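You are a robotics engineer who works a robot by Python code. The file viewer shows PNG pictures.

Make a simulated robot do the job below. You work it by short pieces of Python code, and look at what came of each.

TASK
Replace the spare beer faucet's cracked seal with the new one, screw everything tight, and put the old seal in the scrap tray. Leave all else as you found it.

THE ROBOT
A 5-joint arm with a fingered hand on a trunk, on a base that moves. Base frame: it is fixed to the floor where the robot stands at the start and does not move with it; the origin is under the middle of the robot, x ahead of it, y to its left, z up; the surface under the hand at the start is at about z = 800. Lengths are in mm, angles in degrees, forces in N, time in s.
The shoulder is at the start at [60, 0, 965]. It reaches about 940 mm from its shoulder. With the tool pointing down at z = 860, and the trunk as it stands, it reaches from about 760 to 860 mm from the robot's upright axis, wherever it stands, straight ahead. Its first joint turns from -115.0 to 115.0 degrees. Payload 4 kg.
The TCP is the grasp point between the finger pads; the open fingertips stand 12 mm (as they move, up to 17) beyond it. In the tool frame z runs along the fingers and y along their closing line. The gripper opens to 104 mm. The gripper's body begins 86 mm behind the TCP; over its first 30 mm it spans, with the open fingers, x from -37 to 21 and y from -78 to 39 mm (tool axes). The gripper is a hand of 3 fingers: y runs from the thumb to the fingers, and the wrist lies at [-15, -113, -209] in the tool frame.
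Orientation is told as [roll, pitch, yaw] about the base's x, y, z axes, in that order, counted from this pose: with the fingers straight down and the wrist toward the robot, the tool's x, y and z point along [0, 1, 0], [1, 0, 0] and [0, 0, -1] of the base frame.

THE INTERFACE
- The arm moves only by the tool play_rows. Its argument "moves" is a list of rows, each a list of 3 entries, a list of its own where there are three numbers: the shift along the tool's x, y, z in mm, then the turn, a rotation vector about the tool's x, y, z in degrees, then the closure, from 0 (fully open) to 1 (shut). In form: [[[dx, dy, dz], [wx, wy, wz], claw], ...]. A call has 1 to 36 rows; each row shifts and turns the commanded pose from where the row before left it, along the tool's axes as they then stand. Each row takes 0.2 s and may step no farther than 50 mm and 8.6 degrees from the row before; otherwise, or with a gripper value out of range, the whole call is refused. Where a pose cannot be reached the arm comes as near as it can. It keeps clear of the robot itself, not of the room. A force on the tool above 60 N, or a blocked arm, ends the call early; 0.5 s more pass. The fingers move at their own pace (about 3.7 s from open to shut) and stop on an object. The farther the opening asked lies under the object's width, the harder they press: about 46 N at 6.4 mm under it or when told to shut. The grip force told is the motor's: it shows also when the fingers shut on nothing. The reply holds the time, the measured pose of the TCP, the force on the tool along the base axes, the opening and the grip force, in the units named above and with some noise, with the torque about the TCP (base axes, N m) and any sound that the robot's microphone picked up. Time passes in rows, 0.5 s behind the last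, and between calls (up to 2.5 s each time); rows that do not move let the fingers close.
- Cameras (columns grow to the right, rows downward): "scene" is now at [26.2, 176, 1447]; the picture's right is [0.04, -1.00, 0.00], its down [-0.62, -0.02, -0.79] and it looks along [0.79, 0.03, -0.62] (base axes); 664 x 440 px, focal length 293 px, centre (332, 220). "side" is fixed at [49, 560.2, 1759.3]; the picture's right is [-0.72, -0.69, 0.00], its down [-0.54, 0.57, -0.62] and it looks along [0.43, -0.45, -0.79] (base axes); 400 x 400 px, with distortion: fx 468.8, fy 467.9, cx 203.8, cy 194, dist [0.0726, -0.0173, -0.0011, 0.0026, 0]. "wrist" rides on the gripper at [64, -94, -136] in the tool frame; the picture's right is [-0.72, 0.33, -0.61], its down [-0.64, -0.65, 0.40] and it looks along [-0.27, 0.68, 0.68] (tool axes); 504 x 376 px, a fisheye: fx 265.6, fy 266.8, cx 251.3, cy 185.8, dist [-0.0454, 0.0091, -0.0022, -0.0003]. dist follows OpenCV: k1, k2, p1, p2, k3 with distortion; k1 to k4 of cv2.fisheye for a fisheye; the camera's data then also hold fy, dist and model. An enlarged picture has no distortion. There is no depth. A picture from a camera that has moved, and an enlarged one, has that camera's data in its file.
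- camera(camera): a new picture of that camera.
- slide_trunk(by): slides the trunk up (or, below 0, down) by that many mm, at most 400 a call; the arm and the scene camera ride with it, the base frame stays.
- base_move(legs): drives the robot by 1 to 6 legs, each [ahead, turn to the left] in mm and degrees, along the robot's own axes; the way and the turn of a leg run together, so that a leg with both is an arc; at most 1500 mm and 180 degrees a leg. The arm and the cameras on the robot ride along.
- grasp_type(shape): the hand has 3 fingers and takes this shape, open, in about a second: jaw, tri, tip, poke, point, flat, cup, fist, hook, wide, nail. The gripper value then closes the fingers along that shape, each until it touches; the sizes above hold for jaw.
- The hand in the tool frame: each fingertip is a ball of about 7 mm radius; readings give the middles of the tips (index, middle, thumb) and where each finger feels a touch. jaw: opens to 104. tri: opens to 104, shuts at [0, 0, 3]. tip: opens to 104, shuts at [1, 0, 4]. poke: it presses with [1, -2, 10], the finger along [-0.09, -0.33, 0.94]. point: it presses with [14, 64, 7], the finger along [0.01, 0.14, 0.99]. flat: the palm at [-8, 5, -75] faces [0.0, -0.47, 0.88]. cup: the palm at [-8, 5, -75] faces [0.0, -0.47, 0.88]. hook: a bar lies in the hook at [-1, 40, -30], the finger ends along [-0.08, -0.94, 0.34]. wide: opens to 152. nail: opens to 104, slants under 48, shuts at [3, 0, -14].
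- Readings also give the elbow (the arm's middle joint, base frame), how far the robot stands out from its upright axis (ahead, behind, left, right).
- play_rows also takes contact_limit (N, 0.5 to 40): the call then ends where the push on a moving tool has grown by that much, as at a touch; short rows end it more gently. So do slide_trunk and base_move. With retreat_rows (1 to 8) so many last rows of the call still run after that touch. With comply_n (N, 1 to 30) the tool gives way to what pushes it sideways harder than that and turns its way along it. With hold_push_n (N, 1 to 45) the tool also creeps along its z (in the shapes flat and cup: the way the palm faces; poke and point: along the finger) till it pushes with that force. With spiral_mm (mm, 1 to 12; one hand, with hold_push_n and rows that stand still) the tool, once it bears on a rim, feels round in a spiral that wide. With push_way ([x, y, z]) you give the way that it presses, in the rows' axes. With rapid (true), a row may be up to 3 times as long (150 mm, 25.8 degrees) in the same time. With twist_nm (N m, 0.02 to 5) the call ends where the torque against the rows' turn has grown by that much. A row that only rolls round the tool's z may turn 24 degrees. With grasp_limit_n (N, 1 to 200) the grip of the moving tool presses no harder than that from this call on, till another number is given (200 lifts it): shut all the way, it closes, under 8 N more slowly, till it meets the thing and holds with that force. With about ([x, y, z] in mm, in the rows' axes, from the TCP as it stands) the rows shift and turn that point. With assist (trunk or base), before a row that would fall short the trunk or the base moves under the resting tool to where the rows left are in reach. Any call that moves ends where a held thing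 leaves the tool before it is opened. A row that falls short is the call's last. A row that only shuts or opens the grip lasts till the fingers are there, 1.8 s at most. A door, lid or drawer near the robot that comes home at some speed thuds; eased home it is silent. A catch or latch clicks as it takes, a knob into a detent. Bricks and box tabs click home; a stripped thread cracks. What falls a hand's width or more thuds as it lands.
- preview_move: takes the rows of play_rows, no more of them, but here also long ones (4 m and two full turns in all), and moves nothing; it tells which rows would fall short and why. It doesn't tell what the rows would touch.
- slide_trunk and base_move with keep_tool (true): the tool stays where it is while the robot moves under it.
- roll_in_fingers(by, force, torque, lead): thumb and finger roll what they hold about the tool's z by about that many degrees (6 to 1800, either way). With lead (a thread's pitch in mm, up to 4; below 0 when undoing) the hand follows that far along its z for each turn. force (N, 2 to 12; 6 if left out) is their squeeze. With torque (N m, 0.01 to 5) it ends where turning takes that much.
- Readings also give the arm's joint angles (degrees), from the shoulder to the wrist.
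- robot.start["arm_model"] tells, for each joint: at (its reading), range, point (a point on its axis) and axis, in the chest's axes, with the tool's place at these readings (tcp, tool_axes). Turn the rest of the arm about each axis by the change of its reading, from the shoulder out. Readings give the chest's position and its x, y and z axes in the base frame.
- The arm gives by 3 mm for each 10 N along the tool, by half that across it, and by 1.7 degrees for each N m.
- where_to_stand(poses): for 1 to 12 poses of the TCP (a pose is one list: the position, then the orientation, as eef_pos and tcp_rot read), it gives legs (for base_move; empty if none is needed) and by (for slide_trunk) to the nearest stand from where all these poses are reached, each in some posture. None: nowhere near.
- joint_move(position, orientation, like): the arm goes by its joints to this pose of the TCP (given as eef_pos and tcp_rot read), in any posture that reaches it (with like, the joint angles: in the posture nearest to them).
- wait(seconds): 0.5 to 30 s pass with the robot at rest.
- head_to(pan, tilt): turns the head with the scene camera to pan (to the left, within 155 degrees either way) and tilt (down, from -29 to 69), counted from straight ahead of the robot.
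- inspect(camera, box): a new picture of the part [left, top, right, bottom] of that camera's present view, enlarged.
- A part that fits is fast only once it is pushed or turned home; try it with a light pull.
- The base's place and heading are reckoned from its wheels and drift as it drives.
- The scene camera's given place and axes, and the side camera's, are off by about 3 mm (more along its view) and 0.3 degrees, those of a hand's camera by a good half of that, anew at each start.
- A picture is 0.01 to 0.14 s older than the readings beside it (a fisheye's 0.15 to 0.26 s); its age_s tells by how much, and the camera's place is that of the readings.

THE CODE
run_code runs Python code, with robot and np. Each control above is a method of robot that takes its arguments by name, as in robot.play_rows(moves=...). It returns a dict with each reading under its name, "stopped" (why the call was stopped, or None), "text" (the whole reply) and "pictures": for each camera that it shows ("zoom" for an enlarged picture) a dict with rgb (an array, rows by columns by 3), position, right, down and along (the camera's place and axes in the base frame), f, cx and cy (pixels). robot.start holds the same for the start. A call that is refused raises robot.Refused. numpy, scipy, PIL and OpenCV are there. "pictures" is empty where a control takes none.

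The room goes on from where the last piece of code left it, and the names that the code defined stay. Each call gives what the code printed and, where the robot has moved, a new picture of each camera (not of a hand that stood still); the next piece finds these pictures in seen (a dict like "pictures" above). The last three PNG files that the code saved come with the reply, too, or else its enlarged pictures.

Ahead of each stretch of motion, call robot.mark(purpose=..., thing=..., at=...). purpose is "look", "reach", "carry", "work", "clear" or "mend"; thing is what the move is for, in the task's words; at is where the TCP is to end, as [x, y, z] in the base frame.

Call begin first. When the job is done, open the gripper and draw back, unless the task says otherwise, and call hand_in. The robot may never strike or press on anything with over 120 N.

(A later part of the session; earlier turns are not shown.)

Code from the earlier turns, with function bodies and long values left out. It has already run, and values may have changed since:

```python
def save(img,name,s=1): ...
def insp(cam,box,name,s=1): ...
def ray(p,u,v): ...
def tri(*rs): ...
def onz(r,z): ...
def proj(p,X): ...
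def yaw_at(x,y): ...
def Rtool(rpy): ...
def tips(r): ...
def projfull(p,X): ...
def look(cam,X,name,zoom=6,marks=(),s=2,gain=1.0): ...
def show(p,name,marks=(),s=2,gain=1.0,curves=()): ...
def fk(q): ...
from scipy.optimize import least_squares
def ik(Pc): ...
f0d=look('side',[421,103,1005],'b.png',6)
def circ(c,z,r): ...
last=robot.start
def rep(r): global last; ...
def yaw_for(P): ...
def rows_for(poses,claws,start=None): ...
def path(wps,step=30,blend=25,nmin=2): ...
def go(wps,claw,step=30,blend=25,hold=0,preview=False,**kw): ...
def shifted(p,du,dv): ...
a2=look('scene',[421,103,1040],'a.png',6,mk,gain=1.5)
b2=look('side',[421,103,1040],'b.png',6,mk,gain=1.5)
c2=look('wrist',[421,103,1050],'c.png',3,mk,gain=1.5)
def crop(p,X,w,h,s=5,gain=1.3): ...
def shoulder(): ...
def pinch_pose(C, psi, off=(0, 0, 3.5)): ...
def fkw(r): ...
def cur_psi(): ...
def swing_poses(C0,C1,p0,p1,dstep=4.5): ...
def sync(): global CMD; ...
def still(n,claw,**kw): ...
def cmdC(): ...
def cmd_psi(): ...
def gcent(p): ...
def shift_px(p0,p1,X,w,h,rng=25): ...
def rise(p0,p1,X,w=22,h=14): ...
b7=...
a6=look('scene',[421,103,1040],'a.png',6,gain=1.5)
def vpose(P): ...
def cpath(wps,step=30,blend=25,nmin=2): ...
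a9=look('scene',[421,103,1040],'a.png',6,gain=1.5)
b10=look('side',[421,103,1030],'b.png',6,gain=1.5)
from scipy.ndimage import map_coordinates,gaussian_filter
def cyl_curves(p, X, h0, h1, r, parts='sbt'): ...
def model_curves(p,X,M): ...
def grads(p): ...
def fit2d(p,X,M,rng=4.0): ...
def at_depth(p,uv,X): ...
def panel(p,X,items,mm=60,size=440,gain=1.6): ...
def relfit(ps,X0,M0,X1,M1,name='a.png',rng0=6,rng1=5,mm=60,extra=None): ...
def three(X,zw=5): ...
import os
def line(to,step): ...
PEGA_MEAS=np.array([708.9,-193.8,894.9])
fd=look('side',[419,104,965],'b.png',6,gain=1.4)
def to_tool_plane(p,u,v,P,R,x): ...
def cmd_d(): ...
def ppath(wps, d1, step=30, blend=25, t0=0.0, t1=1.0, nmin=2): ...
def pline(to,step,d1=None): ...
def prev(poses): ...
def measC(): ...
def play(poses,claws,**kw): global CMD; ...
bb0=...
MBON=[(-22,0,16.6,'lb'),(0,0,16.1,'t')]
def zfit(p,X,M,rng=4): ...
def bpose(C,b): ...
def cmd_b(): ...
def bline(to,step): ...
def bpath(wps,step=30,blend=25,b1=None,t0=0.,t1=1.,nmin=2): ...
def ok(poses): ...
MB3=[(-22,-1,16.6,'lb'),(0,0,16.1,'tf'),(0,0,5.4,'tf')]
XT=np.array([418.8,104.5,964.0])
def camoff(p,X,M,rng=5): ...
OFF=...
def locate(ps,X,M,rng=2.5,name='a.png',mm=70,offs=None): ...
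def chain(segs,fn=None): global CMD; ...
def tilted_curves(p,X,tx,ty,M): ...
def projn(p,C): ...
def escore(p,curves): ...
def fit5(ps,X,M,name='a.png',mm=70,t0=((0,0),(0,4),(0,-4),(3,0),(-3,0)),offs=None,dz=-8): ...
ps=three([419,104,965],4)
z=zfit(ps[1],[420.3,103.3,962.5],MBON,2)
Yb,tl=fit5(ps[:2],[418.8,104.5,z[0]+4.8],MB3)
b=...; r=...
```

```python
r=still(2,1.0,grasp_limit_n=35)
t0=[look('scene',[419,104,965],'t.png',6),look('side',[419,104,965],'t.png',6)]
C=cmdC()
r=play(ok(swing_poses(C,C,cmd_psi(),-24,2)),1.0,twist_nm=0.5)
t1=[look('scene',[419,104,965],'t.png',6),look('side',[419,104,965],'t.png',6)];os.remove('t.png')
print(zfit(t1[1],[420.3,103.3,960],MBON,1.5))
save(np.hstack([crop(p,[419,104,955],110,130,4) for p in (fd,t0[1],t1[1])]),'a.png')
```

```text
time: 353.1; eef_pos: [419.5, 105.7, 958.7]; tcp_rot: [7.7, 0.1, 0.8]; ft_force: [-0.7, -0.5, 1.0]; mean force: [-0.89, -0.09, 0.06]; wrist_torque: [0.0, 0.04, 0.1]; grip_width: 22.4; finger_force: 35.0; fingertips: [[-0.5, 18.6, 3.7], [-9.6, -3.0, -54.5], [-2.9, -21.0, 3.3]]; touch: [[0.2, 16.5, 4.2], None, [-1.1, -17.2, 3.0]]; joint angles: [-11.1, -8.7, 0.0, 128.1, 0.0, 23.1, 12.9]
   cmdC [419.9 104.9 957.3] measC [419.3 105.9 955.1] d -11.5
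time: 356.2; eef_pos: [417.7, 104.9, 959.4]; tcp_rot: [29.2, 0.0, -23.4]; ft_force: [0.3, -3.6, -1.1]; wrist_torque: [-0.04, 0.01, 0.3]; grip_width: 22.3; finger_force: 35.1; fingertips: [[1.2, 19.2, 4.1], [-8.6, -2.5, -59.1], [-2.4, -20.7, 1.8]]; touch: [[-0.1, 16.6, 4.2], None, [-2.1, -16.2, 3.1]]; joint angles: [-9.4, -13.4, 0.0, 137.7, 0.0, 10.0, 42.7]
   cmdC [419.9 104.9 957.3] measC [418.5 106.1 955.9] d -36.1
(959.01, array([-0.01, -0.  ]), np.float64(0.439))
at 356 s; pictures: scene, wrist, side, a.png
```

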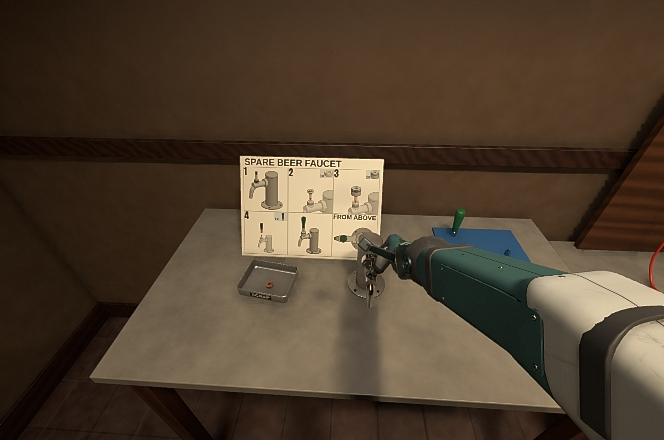

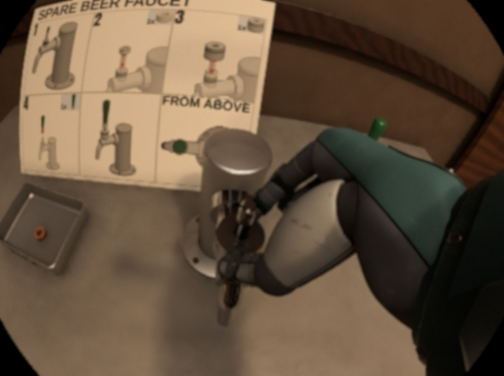

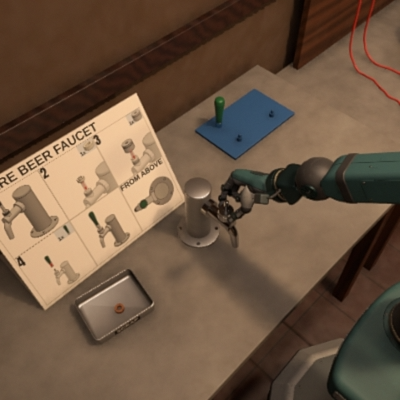

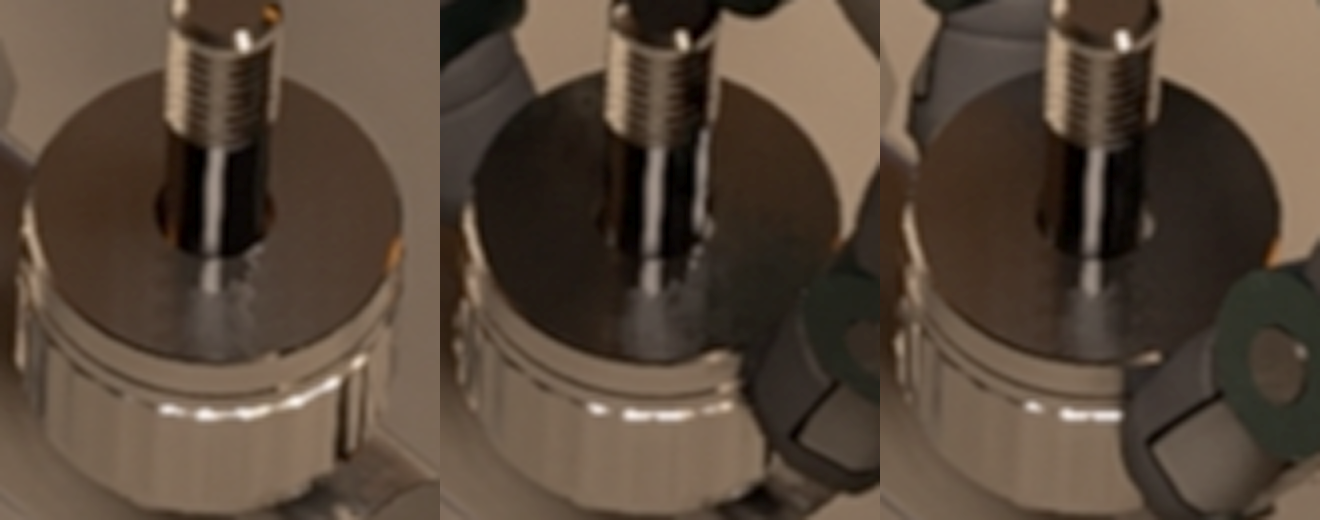

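```python
def avg(cam,X,n=6):
    L=[look(cam,X,'t.png',6) for i in range(n)];os.remove('t.png')
    p=dict(L[0]);p['rgb']=np.mean([l['rgb'].astype(float) for l in L],0).round().astype(np.uint8);return p
t2=[avg('scene',[419,104,965]),avg('side',[419,104,965])]
def unwrap(p,X,r,z0,z1,a0,a1):
    A,Z=np.meshgrid(np.radians(np.arange(a0,a1,0.125)),np.arange(z1,z0,-0.2))
    P=np.c_[X[0]+r*np.cos(A.ravel()),X[1]+r*np.sin(A.ravel()),X[2]+Z.ravel()];u=projn(p,P)-.5
    return map_coordinates(p['rgb'].astype(float).mean(2),[u[:,1],u[:,0]],order=3).reshape(A.shape)
rows=[]
for p in (f0d,fd,b,t0[1],t1[1],t2[1]):
    w=unwrap(p,XT+OFF[1],16.7,-20,-9,65,215);w=w-gaussian_filter(w,(0,70));w=gaussian_filter(w,(10,0));rows+=[np.clip(128+w*14,0,255),np.zeros((6,w.shape[1]))]
    print(zfit(p,[420.3,103.3,959.2],[(-22,-22,16.6,'b'),(0,0,16.1,'t')][1:],0.6),end=' ')
    w=unwrap(p,XT+OFF[1],16.1,-1.6,1.6,100,140).mean(1);g=np.abs(np.gradient(w));k=g.argmax();ii=np.arange(max(k-3,0),min(k+4,len(g)));print(round(1.6-0.2*(g[ii]**2*ii).sum()/(g[ii]**2).sum(),3))
save(np.vstack(rows).astype(np.uint8),'a.png')
```

```text
(959.26, array([0.04, 0.  ]), np.float64(0.671)) -0.191
(958.97, array([0.15, 0.01]), np.float64(0.605)) -0.481
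(959.04, array([0.22, 0.01]), np.float64(0.689)) -0.475
(958.93, array([0.29, 0.02]), np.float64(0.559)) -0.574
(958.8, array([0.16, 0.01]), np.float64(0.506)) -0.602
(958.8, array([0.16, 0.01]), np.float64(0.505)) -0.602
at 356 s; pictures: a.png
```

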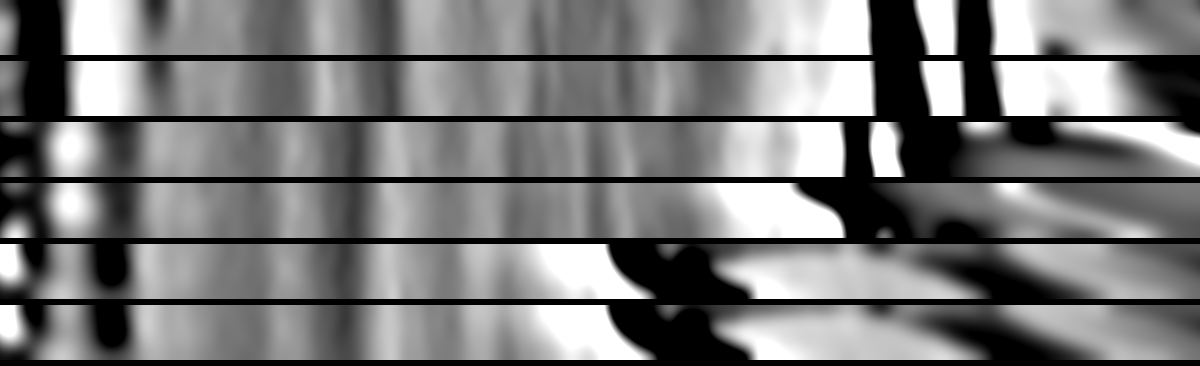

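```python
r=play(ok(swing_poses(C,C,cmd_psi(),-29,1.7)),1.0,twist_nm=0.4)
t3=avg('side',[419,104,965],3)
rows=[]
for p in (fd,t0[1],t2[1],t3):
    w=unwrap(p,XT+OFF[1],16.7,-20,-9,65,215);w=w-gaussian_filter(w,(0,70));w=gaussian_filter(w,(10,0));rows+=[np.clip(128+w*14,0,255),np.zeros((6,w.shape[1]))]
save(np.vstack(rows).astype(np.uint8),'a.png');print(r['text'][-200:])
```

```text
time: 357.2; eef_pos: [417.2, 105.4, 958.9]; tcp_rot: [35.7, 0.0, -28.4]; ft_force: [1.6, -4.6, 1.3]; wrist_torque: [-0.07, -0.03, 0.37]; grip_width: 21.4; finger_force: 35.3; fingertips: [[0.2, 19.7, 4.1], [-8.6, -2.5, -59.1], [-1.0, -20.3, 2.3]]; touch: [[-0.6, 16.2, 3.8], None, [-0.2, -16.1, 2.2]]; joint angles: [-9.3, -14.6, 0.0, 141.4, 0.0, 3.6, 50.0]
   cmdC [419.9 104.9 957.3] measC [418.2 106.7 956.5] d -41.2
0.7, 0.1]
stands out: [514.0, 286.0, 326.0, 326.0]
chest position: [-60.1, -1.0, 965.3]
chest axes: [[1.0, -0.0003, -0.0001], [0.0003, 1.0, 0.0006], [0.0001, -0.0006, 1.0]]
head pan, tilt: [2.0, 38.2]
at 357 s; pictures: scene, wrist, side, a.png
```

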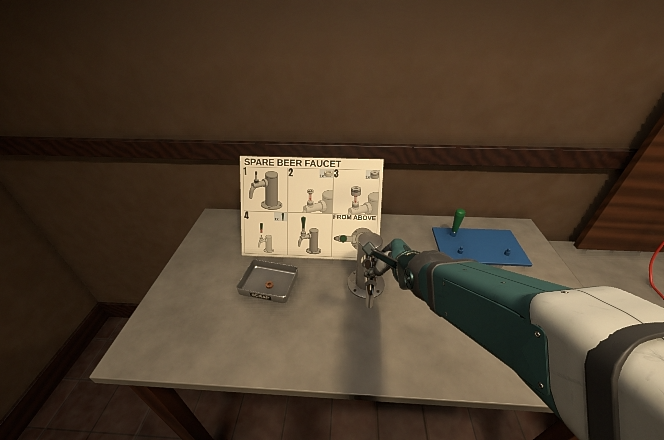

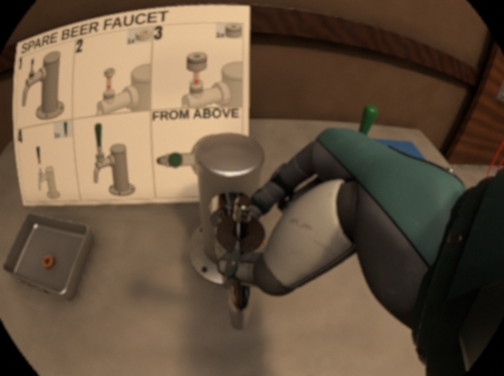

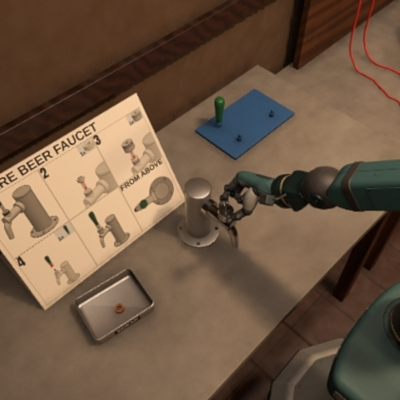

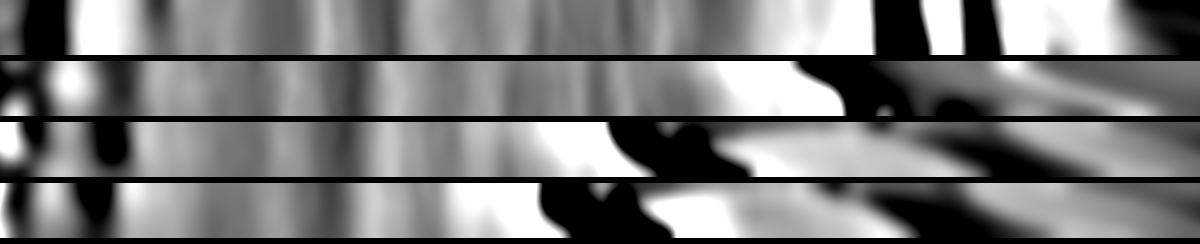

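```python
r=rep(robot.wait(seconds=0.5))
t4=avg('side',[419,104,965],3)
sc=avg('scene',[419,104,965],3)
rows=[]
for p in (fd,bb0,t0[1],t2[1],t3,t4):
    w=unwrap(p,XT+OFF[1],16.7,-20,-9,65,215);w=w-gaussian_filter(w,(0,70));w=gaussian_filter(w,(10,0));rows+=[np.clip(128+w*14,0,255),np.zeros((6,w.shape[1]))]
for p in (a9,t0[0],t2[0],sc):
    w=unwrap(p,XT+OFF[0],16.7,-16,-9,95,245);w=w-gaussian_filter(w,(0,70));w=gaussian_filter(w,(10,0));rows+=[np.clip(128+w*14,0,255),np.zeros((6,w.shape[1]))]
save(np.vstack(rows).astype(np.uint8),'a.png')
c=look('wrist',[419,104,960],'c.png',4,gain=1.5);show(t4,'b.png',gain=1.4)
```

```text
time: 357.7; eef_pos: [418.3, 106.0, 958.9]; tcp_rot: [35.7, -0.1, -28.4]; ft_force: [0.3, -4.5, -0.3]; mean force: [0.84, -4.41, 0.51]; wrist_torque: [-0.12, -0.1, 0.37]; grip_width: 21.4; finger_force: 35.1; fingertips: [[0.2, 19.7, 4.1], [-8.6, -2.5, -59.1], [0.1, -19.2, 2.9]]; touch: [[-0.3, 16.3, 4.7], None, [0.1, -15.5, 2.0]]; joint angles: [-9.3, -14.6, 0.0, 141.5, 0.0, 3.5, 49.9]
at 358 s; pictures: scene, wrist, side, a.png, c.png, b.png
```

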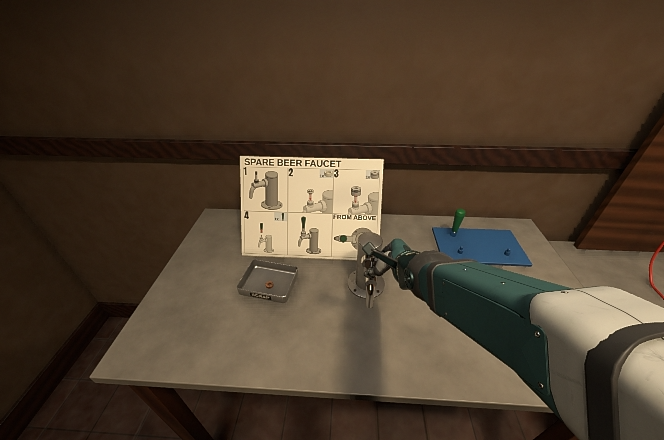

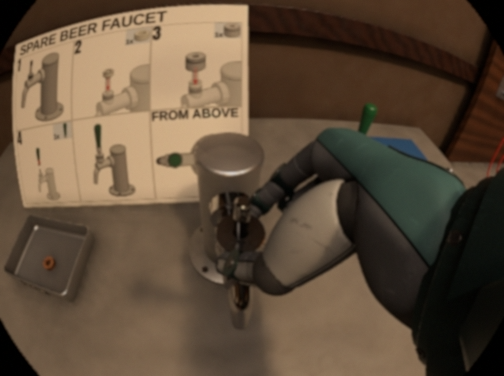

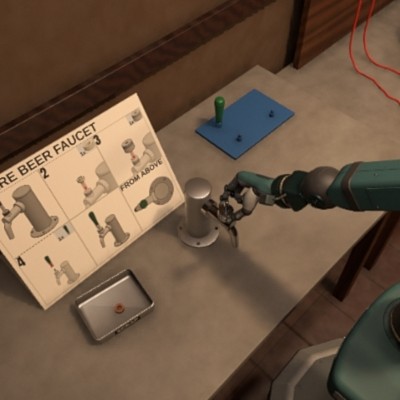

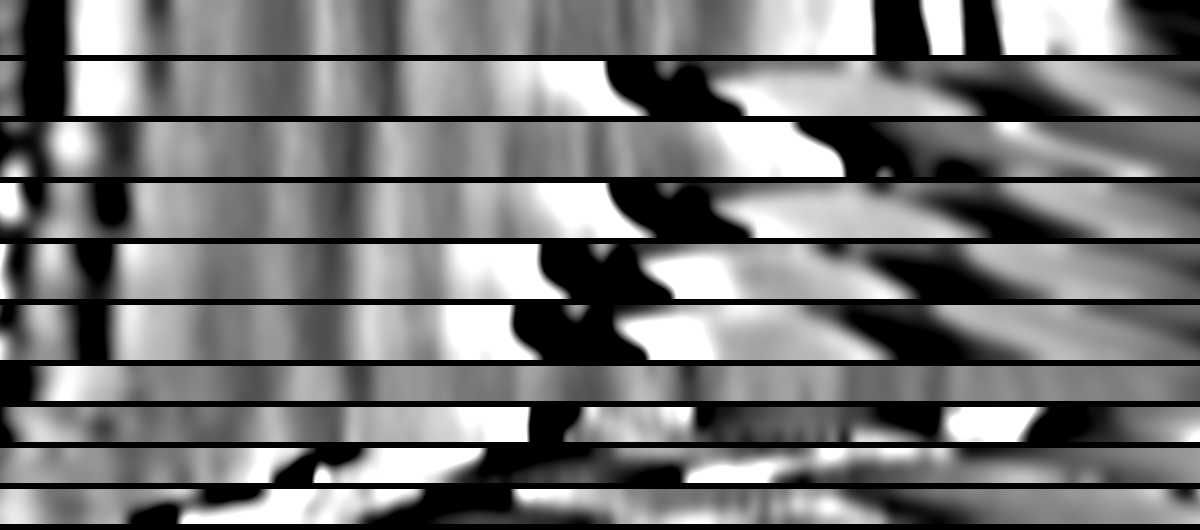

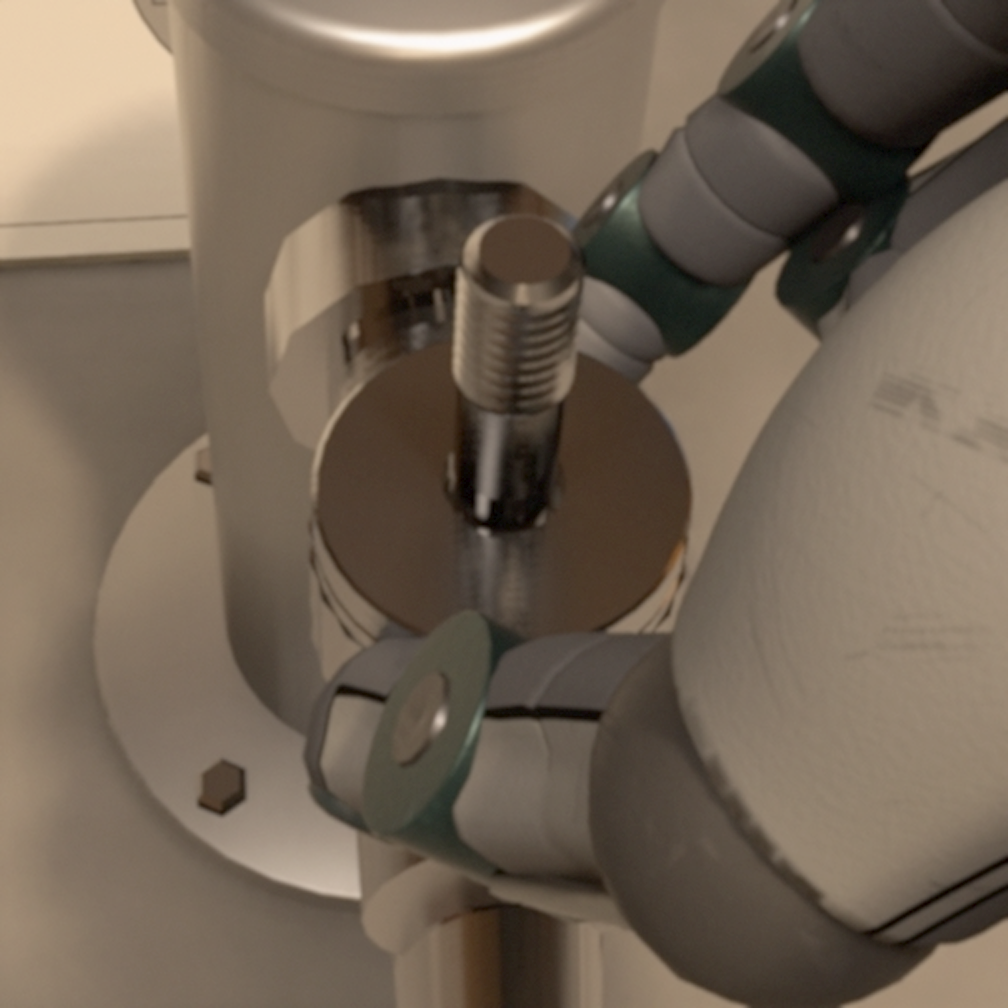

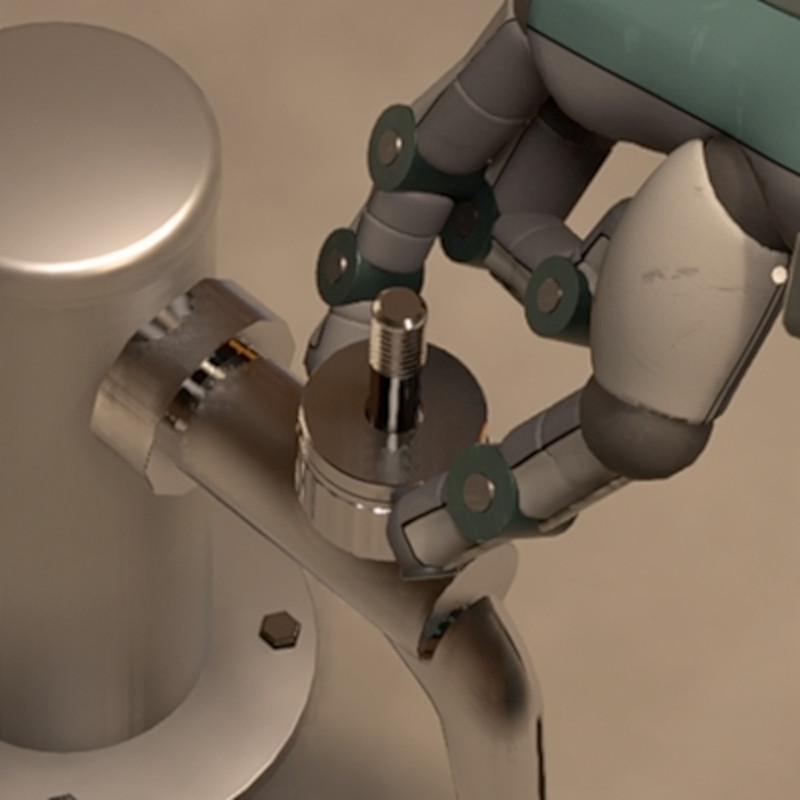

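```python
def edgez(p,r,zc,a0,a1,w=1.5):
    W=unwrap(p,XT+OFF[1],r,zc-w,zc+w,a0,a1).mean(1);W=np.log(W+10);g=np.abs(np.gradient(W));k=g.argmax();ii=np.arange(max(k-4,0),min(k+5,len(g)))
    return round(zc+w-0.2*(g[ii]**2*ii).sum()/(g[ii]**2).sum(),3)
def lk(p0,p1,X,w,h):
    u0=proj(p0,X);u1=proj(p1,X)
    def pat(p,u):
        g=np.log(gaussian_filter(p['rgb'].astype(float).mean(2),0.8)+8);Yy,Xx=np.mgrid[-h:h+1,-w:w+1]
        v=map_coordinates(g,[Yy+u[1],Xx+u[0]],order=3);return (v-v.mean())/v.std()
    A=pat(p0,u0);s=least_squares(lambda d:(pat(p1,u1+d)-A).ravel(),[0,0],diff_step=None);return s.x.round(2)
for n,p in (('fd',fd),('bb0',bb0),('finger',b),('t0',t0[1]),('t2',t2[1]),('t3',t3),('t4',t4)):
    print(n,edgez(p,16.1,0,95,125),edgez(p,16.6,-22,95,120),lk(bb0,p,[416,121,962],12,12),lk(bb0,p,[419,104.5,988],16,14),lk(bb0,p,[475,70,806],14,14))
```

```text
fd -0.287 -22.33 [0.18 0.12] [0.05 0.12] [0.06 0.01]
bb0 -0.288 -22.343 [0. 0.] [0. 0.] [0. 0.]
finger -0.232 -22.349 [ 0.42 -0.21] [0.03 0.59] [ 0.03 -0.01]
t0 -0.344 -22.455 [ 0.15 -0.18] [0.07 0.6 ] [ 0.03 -0.01]
t2 -0.356 -22.452 [-0.04  0.16] [ 0.01 -0.03] [ 0.01 -0.  ]
t3 -0.454 -22.467 [0.45 0.5 ] [-0.   -0.02] [-0.03  0.01]
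t4 -0.451 -22.461 [0.43 0.49] [-0.01 -0.02] [-0.04  0.01]
at 358 s; pictures: none, as the robot has not moved
```

```python
robot.mark(purpose='clear',thing='faucet bonnet',at=[419,104,1020])
r=still(1,0.56)
robot.mark(purpose='reach',thing='faucet handle',at=[708,-194,895])
c0=cmdC();b0=cmd_b()
sv=last['eef_pos'];last['eef_pos']=c0.tolist();P=path([c0+[0,0,72],[470,10,1035],[707.9,-194.4,990],[707.9,-194.4,925]],38,22);last['eef_pos']=sv
bs=[max(0,b0-4.5*(i+1)) for i in range(len(P))]
print([(round(p[2]),round(b_)) for p,b_ in zip(P[:10],bs)])
r=play(ok([bpose(p,b_) for p,b_ in zip(P,bs)]),0.54)
r=play(ok(bline([707.9,-194.4,891.6],5)),0.62,contact_limit=4,grasp_limit_n=12)
print(PEGA_MEAS)
T=tips(r);mk=[list(t)+[7] for t in T]
a=look('scene',[708,-194,865],'a.png',6,mk,gain=1.4);b=look('side',[708,-194,865],'b.png',6,mk,gain=1.4)
fd5=look('side',[419,104,965],'c.png',6,gain=1.3);fs5=look('scene',[419,104,965],'t.png',6);os.remove('t.png')
print(edgez(fd5,16.1,0,95,125),edgez(fd5,16.6,-22,95,120),lk(fd,fd5,[416,121,962],12,12))
```

```text
time: 359.6; eef_pos: [418.3, 106.2, 958.8]; tcp_rot: [35.7, -0.2, -28.4]; ft_force: [0.7, 0.5, 0.3]; mean force: [0.09, -2.12, -0.22]; wrist_torque: [-0.02, -0.04, -0.02]; grip_width: 47.3; finger_force: 0.0; fingertips: [[-0.1, 30.3, 4.0], [-8.7, -4.6, -46.3], [0.3, -31.5, 2.6]]; joint angles: [-9.2, -14.6, 0.0, 141.5, 0.0, 3.5, 49.9]
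   cmdC [419.9 104.9 957.3] measC [418.3 107.2 955.6] d -41.0
[(961, 32), (970, 27), (985, 23), (1004, 18), (1024, 14), (1031, 9), (1033, 5), (1034, 0), (1031, 0), (1026, 0)]
time: 364.3; eef_pos: [707.1, -193.2, 927.3]; tcp_rot: [-0.1, 0.2, -16.2]; ft_force: [-0.2, -0.1, 0.0]; wrist_torque: [0.02, 0.0, 0.0]; grip_width: 48.0; finger_force: 0.0; fingertips: [[-0.1, 30.3, 4.0], [-8.7, -4.6, -46.3], [0.4, -31.9, 2.9]]; joint angles: [16.5, 45.0, 0.0, 57.6, 0.0, 40.6, -0.3]
   cmdC [ 707.9 -194.4  925. ] measC [ 706.8 -193.7  923.8] d 0.0
time: 366.1; eef_pos: [708.3, -195.1, 892.1]; tcp_rot: [-0.1, 0.2, -16.2]; ft_force: [0.3, 0.0, -0.1]; wrist_torque: [-0.01, -0.03, -0.01]; grip_width: 37.9; finger_force: 0.1; fingertips: [[0.1, 27.0, 4.1], [-8.7, -4.6, -46.3], [0.2, -28.0, 3.1]]; joint angles: [16.5, 46.5, 0.0, 60.6, 0.0, 36.0, -0.4]
   cmdC [ 707.9 -194.4  891.6] measC [ 708.1 -194.9  888.9] d -0.0
[ 708.9 -193.8  894.9]
-0.298 -22.377 [0.14 0.12]
at 366 s; pictures: scene, wrist, side, a.png, b.png, c.png
```

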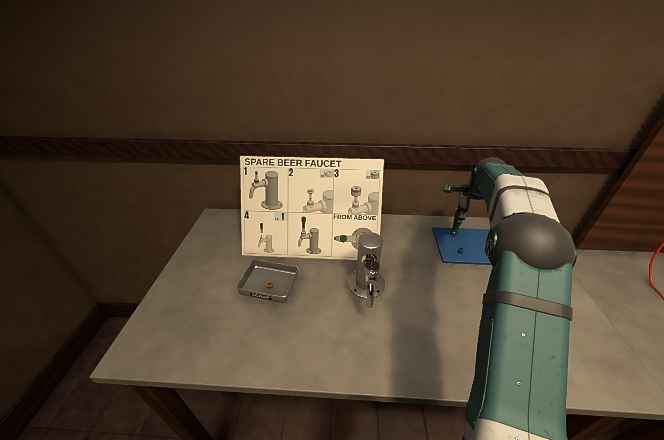

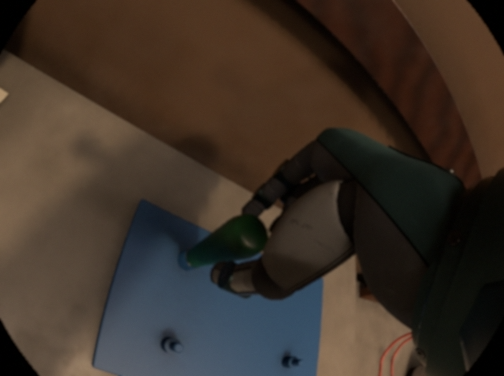

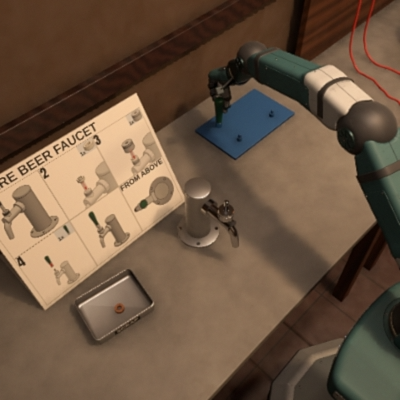

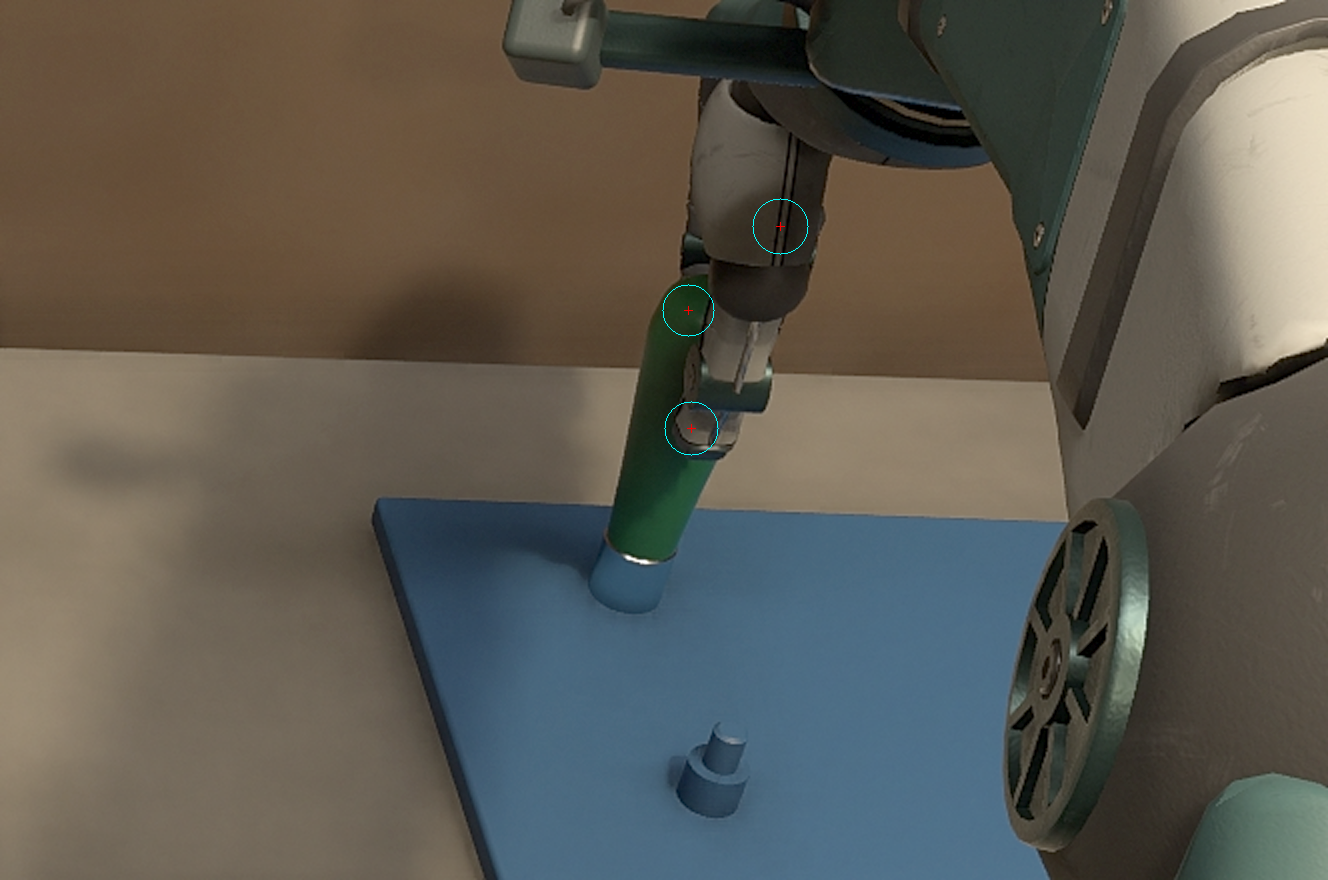

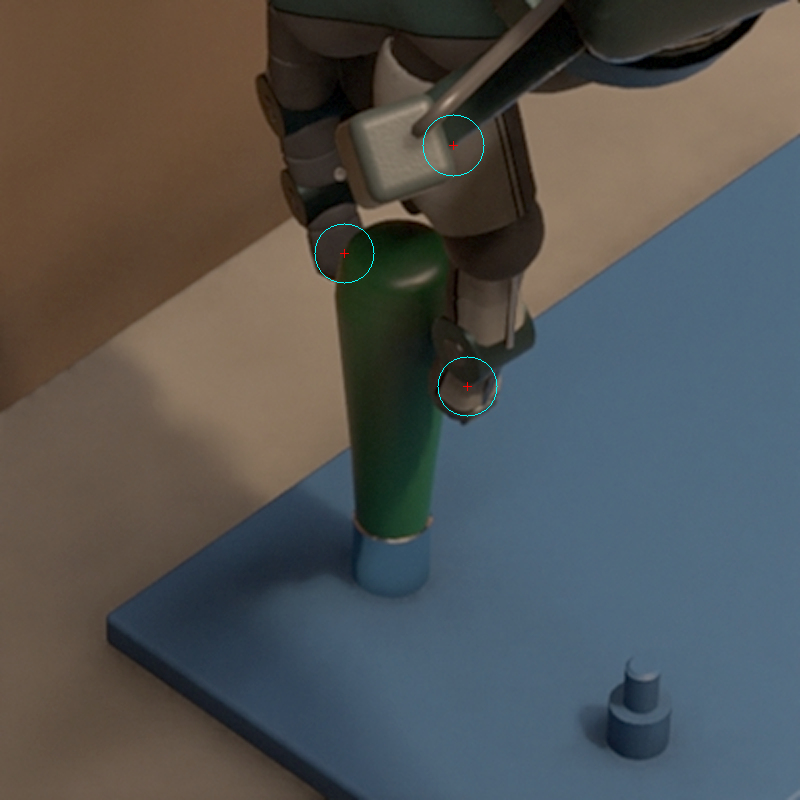

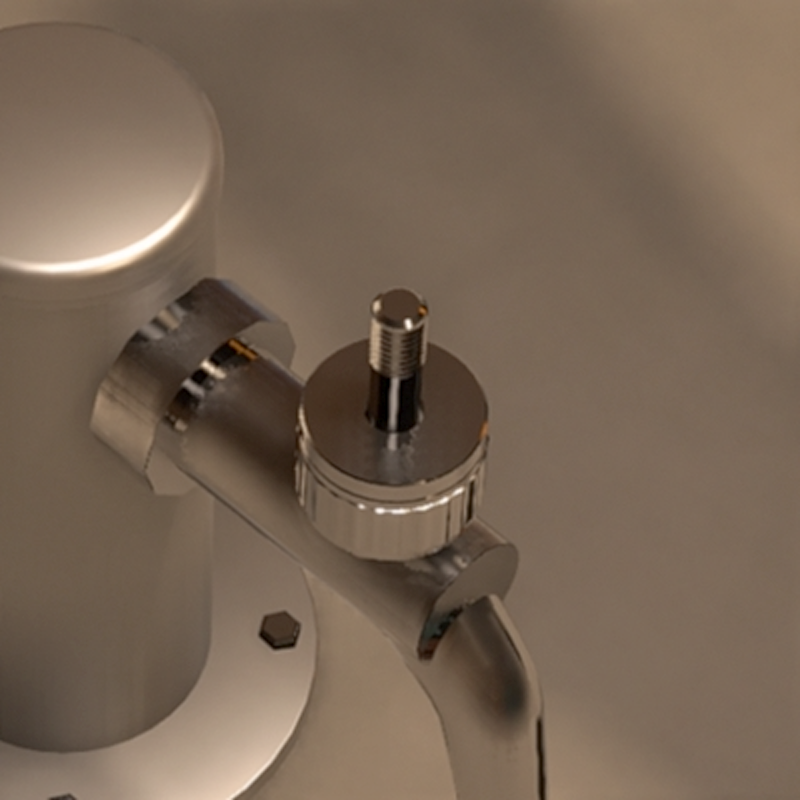

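```python
rows=[]
for p in (fd,fd5):
    w=unwrap(p,XT+OFF[1],16.7,-20,-9,65,215);w=w-gaussian_filter(w,(0,70));w=gaussian_filter(w,(10,0));rows+=[np.clip(128+w*14,0,255),np.zeros((6,w.shape[1]))]
save(np.vstack(rows).astype(np.uint8),'b.png')
p=bline(cmdC()+[0.4,0.7,1.0],3)
r=play(p+[p[-1]]*2,[0.66,1,1],grasp_limit_n=12);HG=measC()
robot.mark(purpose='carry',thing='faucet handle',at=[419,104,1071])
r=play(ok(bline(cmdC()+[0,0,22],4.5)),1.0,contact_limit=6)
assert not r['stopped']
HL=HG[2]-809.4;print('pinch over the handle foot',HL)
r=play(ok(bpath([cmdC()+[0,0,90],[470,20,1125],[419.9,105.2,1125],[419.9,105.2,994.5+HL+9]],40,blend=25)),1.0)
ps=three([419,104,1015],4);os.remove('t.png')
MH=[(0,18.3,9.5,'sbt')]
Y=locate(ps,[*measC()[:2],measC()[2]-HL],MH,rng=3.5)
show(ps[1],'c.png',gain=1.4)
```

```text
time: 367.8; eef_pos: [709.0, -193.7, 894.4]; tcp_rot: [-0.1, 0.2, -16.2]; ft_force: [0.2, 0.3, -0.6]; mean force: [0.33, 0.03, -0.04]; wrist_torque: [0.0, -0.02, 0.0]; grip_width: 24.0; finger_force: 12.2; fingertips: [[-0.1, 16.7, 4.5], [-8.6, -3.9, -54.1], [-0.5, -21.3, 2.6]]; touch: [[-0.2, 13.0, 2.9], None, [0.8, -15.5, 2.0]]; joint angles: [16.4, 46.4, 0.0, 60.6, 0.0, 36.1, -0.3]
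   cmdC [ 708.3 -193.7  892.6] measC [ 708.6 -193.5  890.6] d 0.0
time: 369.1; eef_pos: [709.0, -193.3, 917.8]; tcp_rot: [-0.1, 0.1, -16.2]; ft_force: [-1.4, 1.1, -1.0]; wrist_torque: [0.03, -0.01, 0.01]; grip_width: 23.6; finger_force: 12.0; fingertips: [[-0.1, 16.7, 4.5], [-9.0, -3.9, -57.9], [-0.5, -21.3, 2.6]]; touch: [[-0.1, 13.0, 3.6], None, [1.1, -16.0, 2.5]]; joint angles: [16.4, 45.6, 0.0, 58.2, 0.0, 39.3, -0.3]
   cmdC [ 708.3 -193.7  914.6] measC [ 708.7 -193.3  914.1] d 0.0
pinch over the handle foot 81.20000000000005
time: 373.6; eef_pos: [418.3, 103.1, 1087.9]; tcp_rot: [-0.4, 0.2, 12.4]; ft_force: [-0.9, 0.6, -0.2]; wrist_torque: [0.0, -0.04, 0.03]; grip_width: 23.4; finger_force: 12.0; fingertips: [[-0.1, 16.7, 4.5], [-9.0, -3.9, -57.9], [-0.5, -21.3, 2.6]]; touch: [[-0.7, 13.2, 3.6], None, [0.6, -15.9, 2.2]]; joint angles: [-12.1, -12.7, 0.0, 109.7, 0.0, 46.2, -0.4]
   cmdC [ 419.9  105.2 1084.7] measC [ 417.9  103.9 1084.3] d -0.0
at [ 417.   104.1 1006. ] [0.5, 1.3, 1.0] [np.float64(0.49), np.float64(0.46), np.float64(0.4)] fixed cams only (array([ 418.3,  103.2, 1004.8]), [0.7, 0.7])
at 374 s; pictures: scene, wrist, side, b.png, a.png, c.png
```

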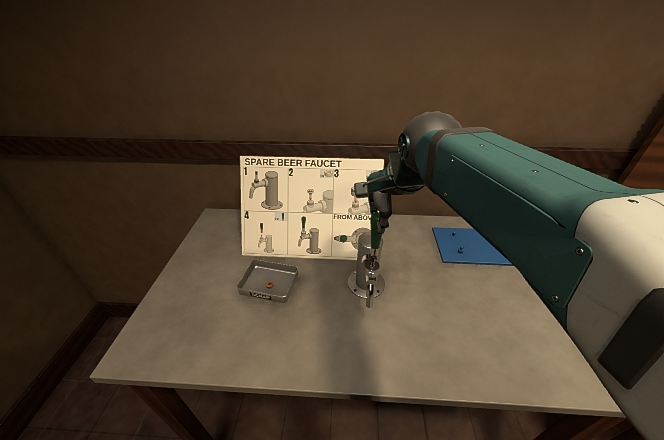

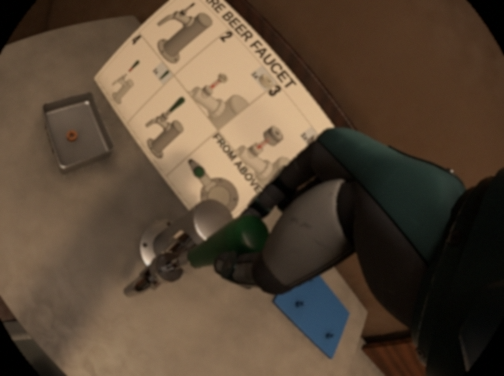

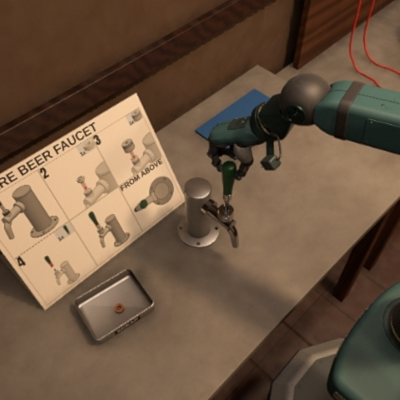

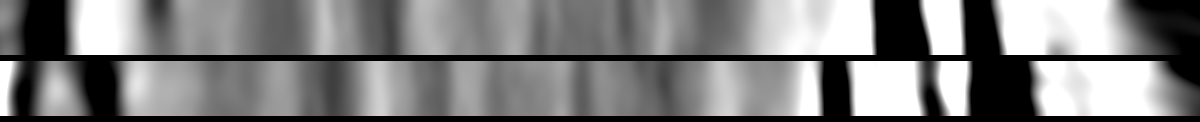

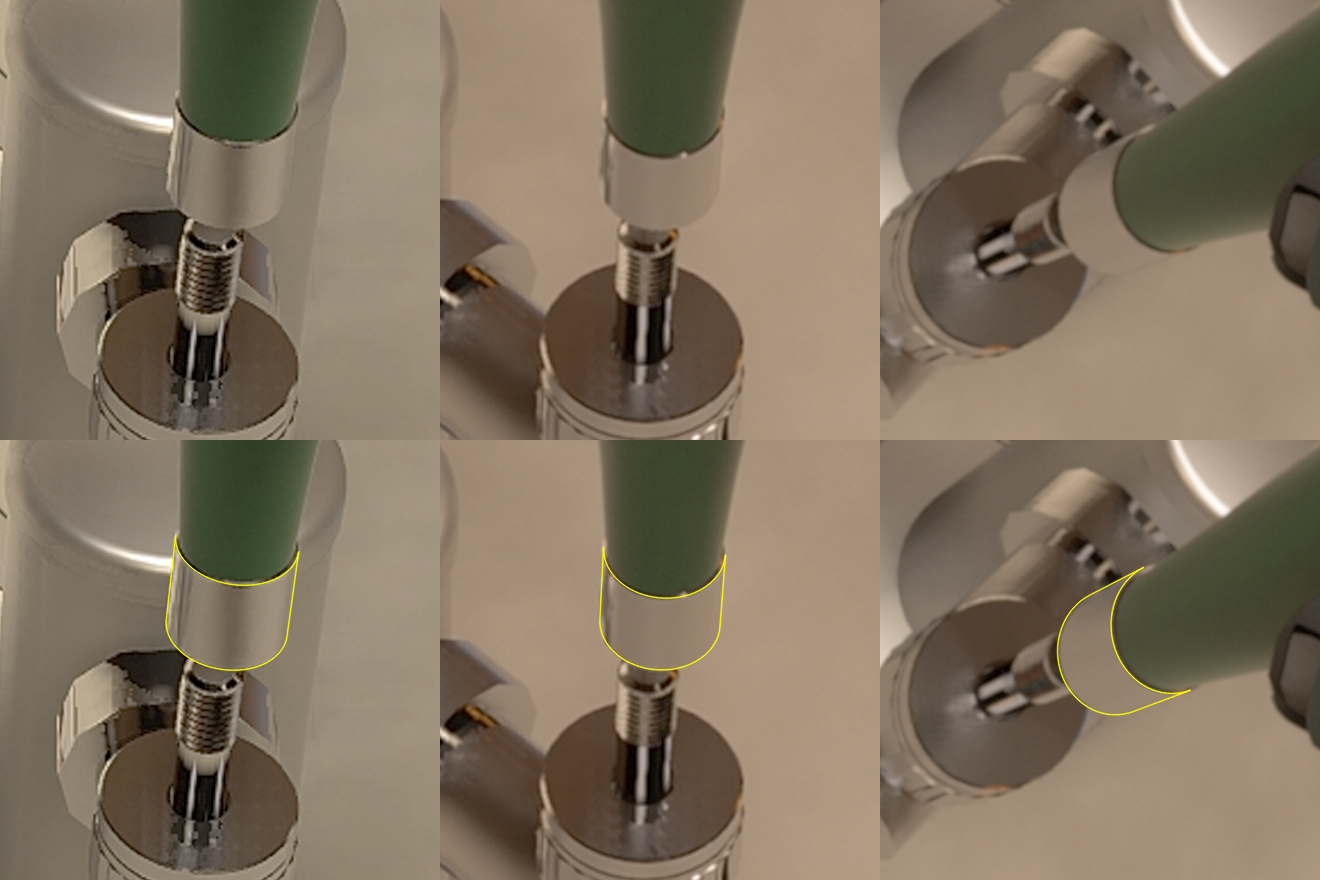

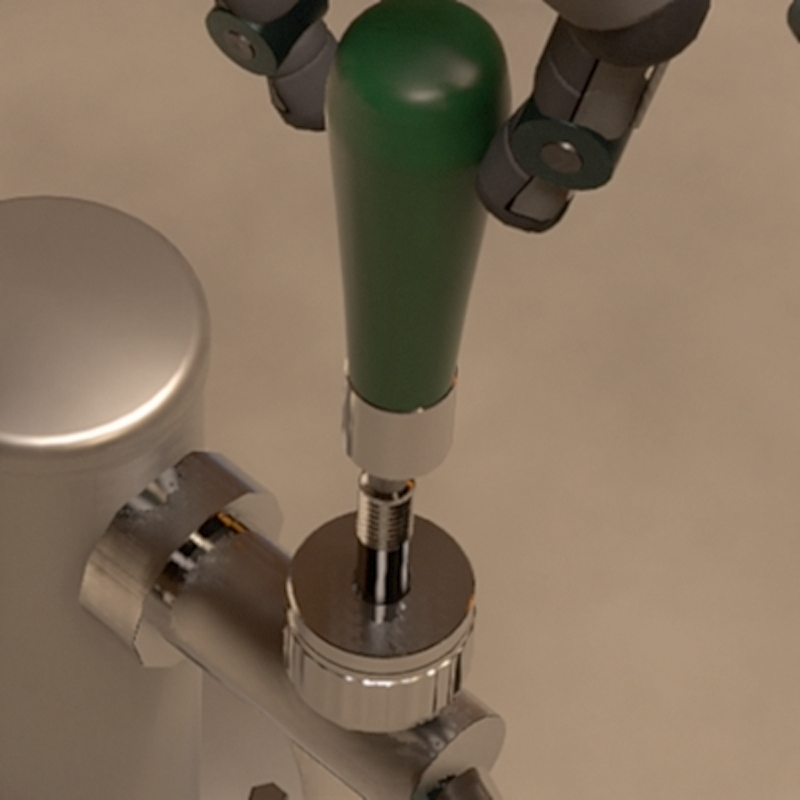

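```python
def latxy(ps,X,M,rng=3):
    A=[];B=[]
    for p,o in zip(ps,OFF):
        u=fit2d(p,np.array(X)+o,M,rng)[0];oo,d=ray(p,*u);oo=oo-o;n=np.array([-d[1],d[0]]);n/=np.linalg.norm(n);A.append(n);B.append(n@oo[:2])
    return np.linalg.lstsq(np.array(A),np.array(B),rcond=None)[0].round(2)
MTOP=[(0,0,13,'f'),(-11,-11.5,14.6,'l')]
def hpos(ps,z):
    return latxy(ps[:2],[418.3,104.2,z],MH),latxy(ps[:2],[418.3,104.2,z+98.5],MTOP)
print('ref',hpos([a2,b2],980),hpos([a6,b7],985))
print('lifted before',hpos([a9,b10],1002.5))
print('now',hpos(ps,1005.3))
Yr=locate([a2,b2,c2],[418.8,104.5,980],MH,name='t.png');os.remove('t.png')
```

```text
ref (array([418.52, 104.86]), array([419.1 , 105.02])) (array([418.44, 104.98]), array([417.78, 106.71]))
lifted before (array([418.54, 104.39]), array([419.58, 105.3 ]))
now (array([417.98, 103.63]), array([415.69, 106.78]))
at [418.4 105.1 979.6] [0.3, 0.4, 0.5] [np.float64(0.65), np.float64(0.53), np.float64(0.44)] fixed cams only (array([418.6, 104.8, 979.3]), [0.2, 0.2])
at 374 s; pictures: none, as the robot has not moved
```

```python
r=play(bpath([cmdC()+[0.7,1.0,-7]],6),1.0)
ps=three([419,104,1015],4);os.remove('t.png')
Y=locate(ps,[*measC()[:2],measC()[2]-79],MH,rng=3);print(latxy(ps[:2],Y,MH))
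```

```text
time: 374.5; eef_pos: [418.6, 105.0, 1080.0]; tcp_rot: [-0.3, 0.2, 12.4]; ft_force: [0.0, 0.0, -0.9]; wrist_torque: [0.02, -0.03, 0.03]; grip_width: 23.4; finger_force: 12.4; fingertips: [[-0.1, 16.7, 4.5], [-9.0, -3.9, -57.9], [-0.5, -21.3, 2.6]]; touch: [[-0.6, 13.1, 3.2], None, [1.5, -16.1, 1.6]]; joint angles: [-12.2, -12.6, 0.0, 110.9, 0.0, 44.9, -0.3]
   cmdC [ 420.6  106.2 1077.7] measC [ 418.2  105.3 1076.4] d 0.0
at [417.4 105.1 997.4] [0.2, 0.9, 0.8] [np.float64(0.56), np.float64(0.43), np.float64(0.4)] fixed cams only (array([418.5, 104.6, 996.6]), [0.4, 0.4])
[418.33 104.84]
at 374 s; pictures: scene, wrist, side, a.png
```

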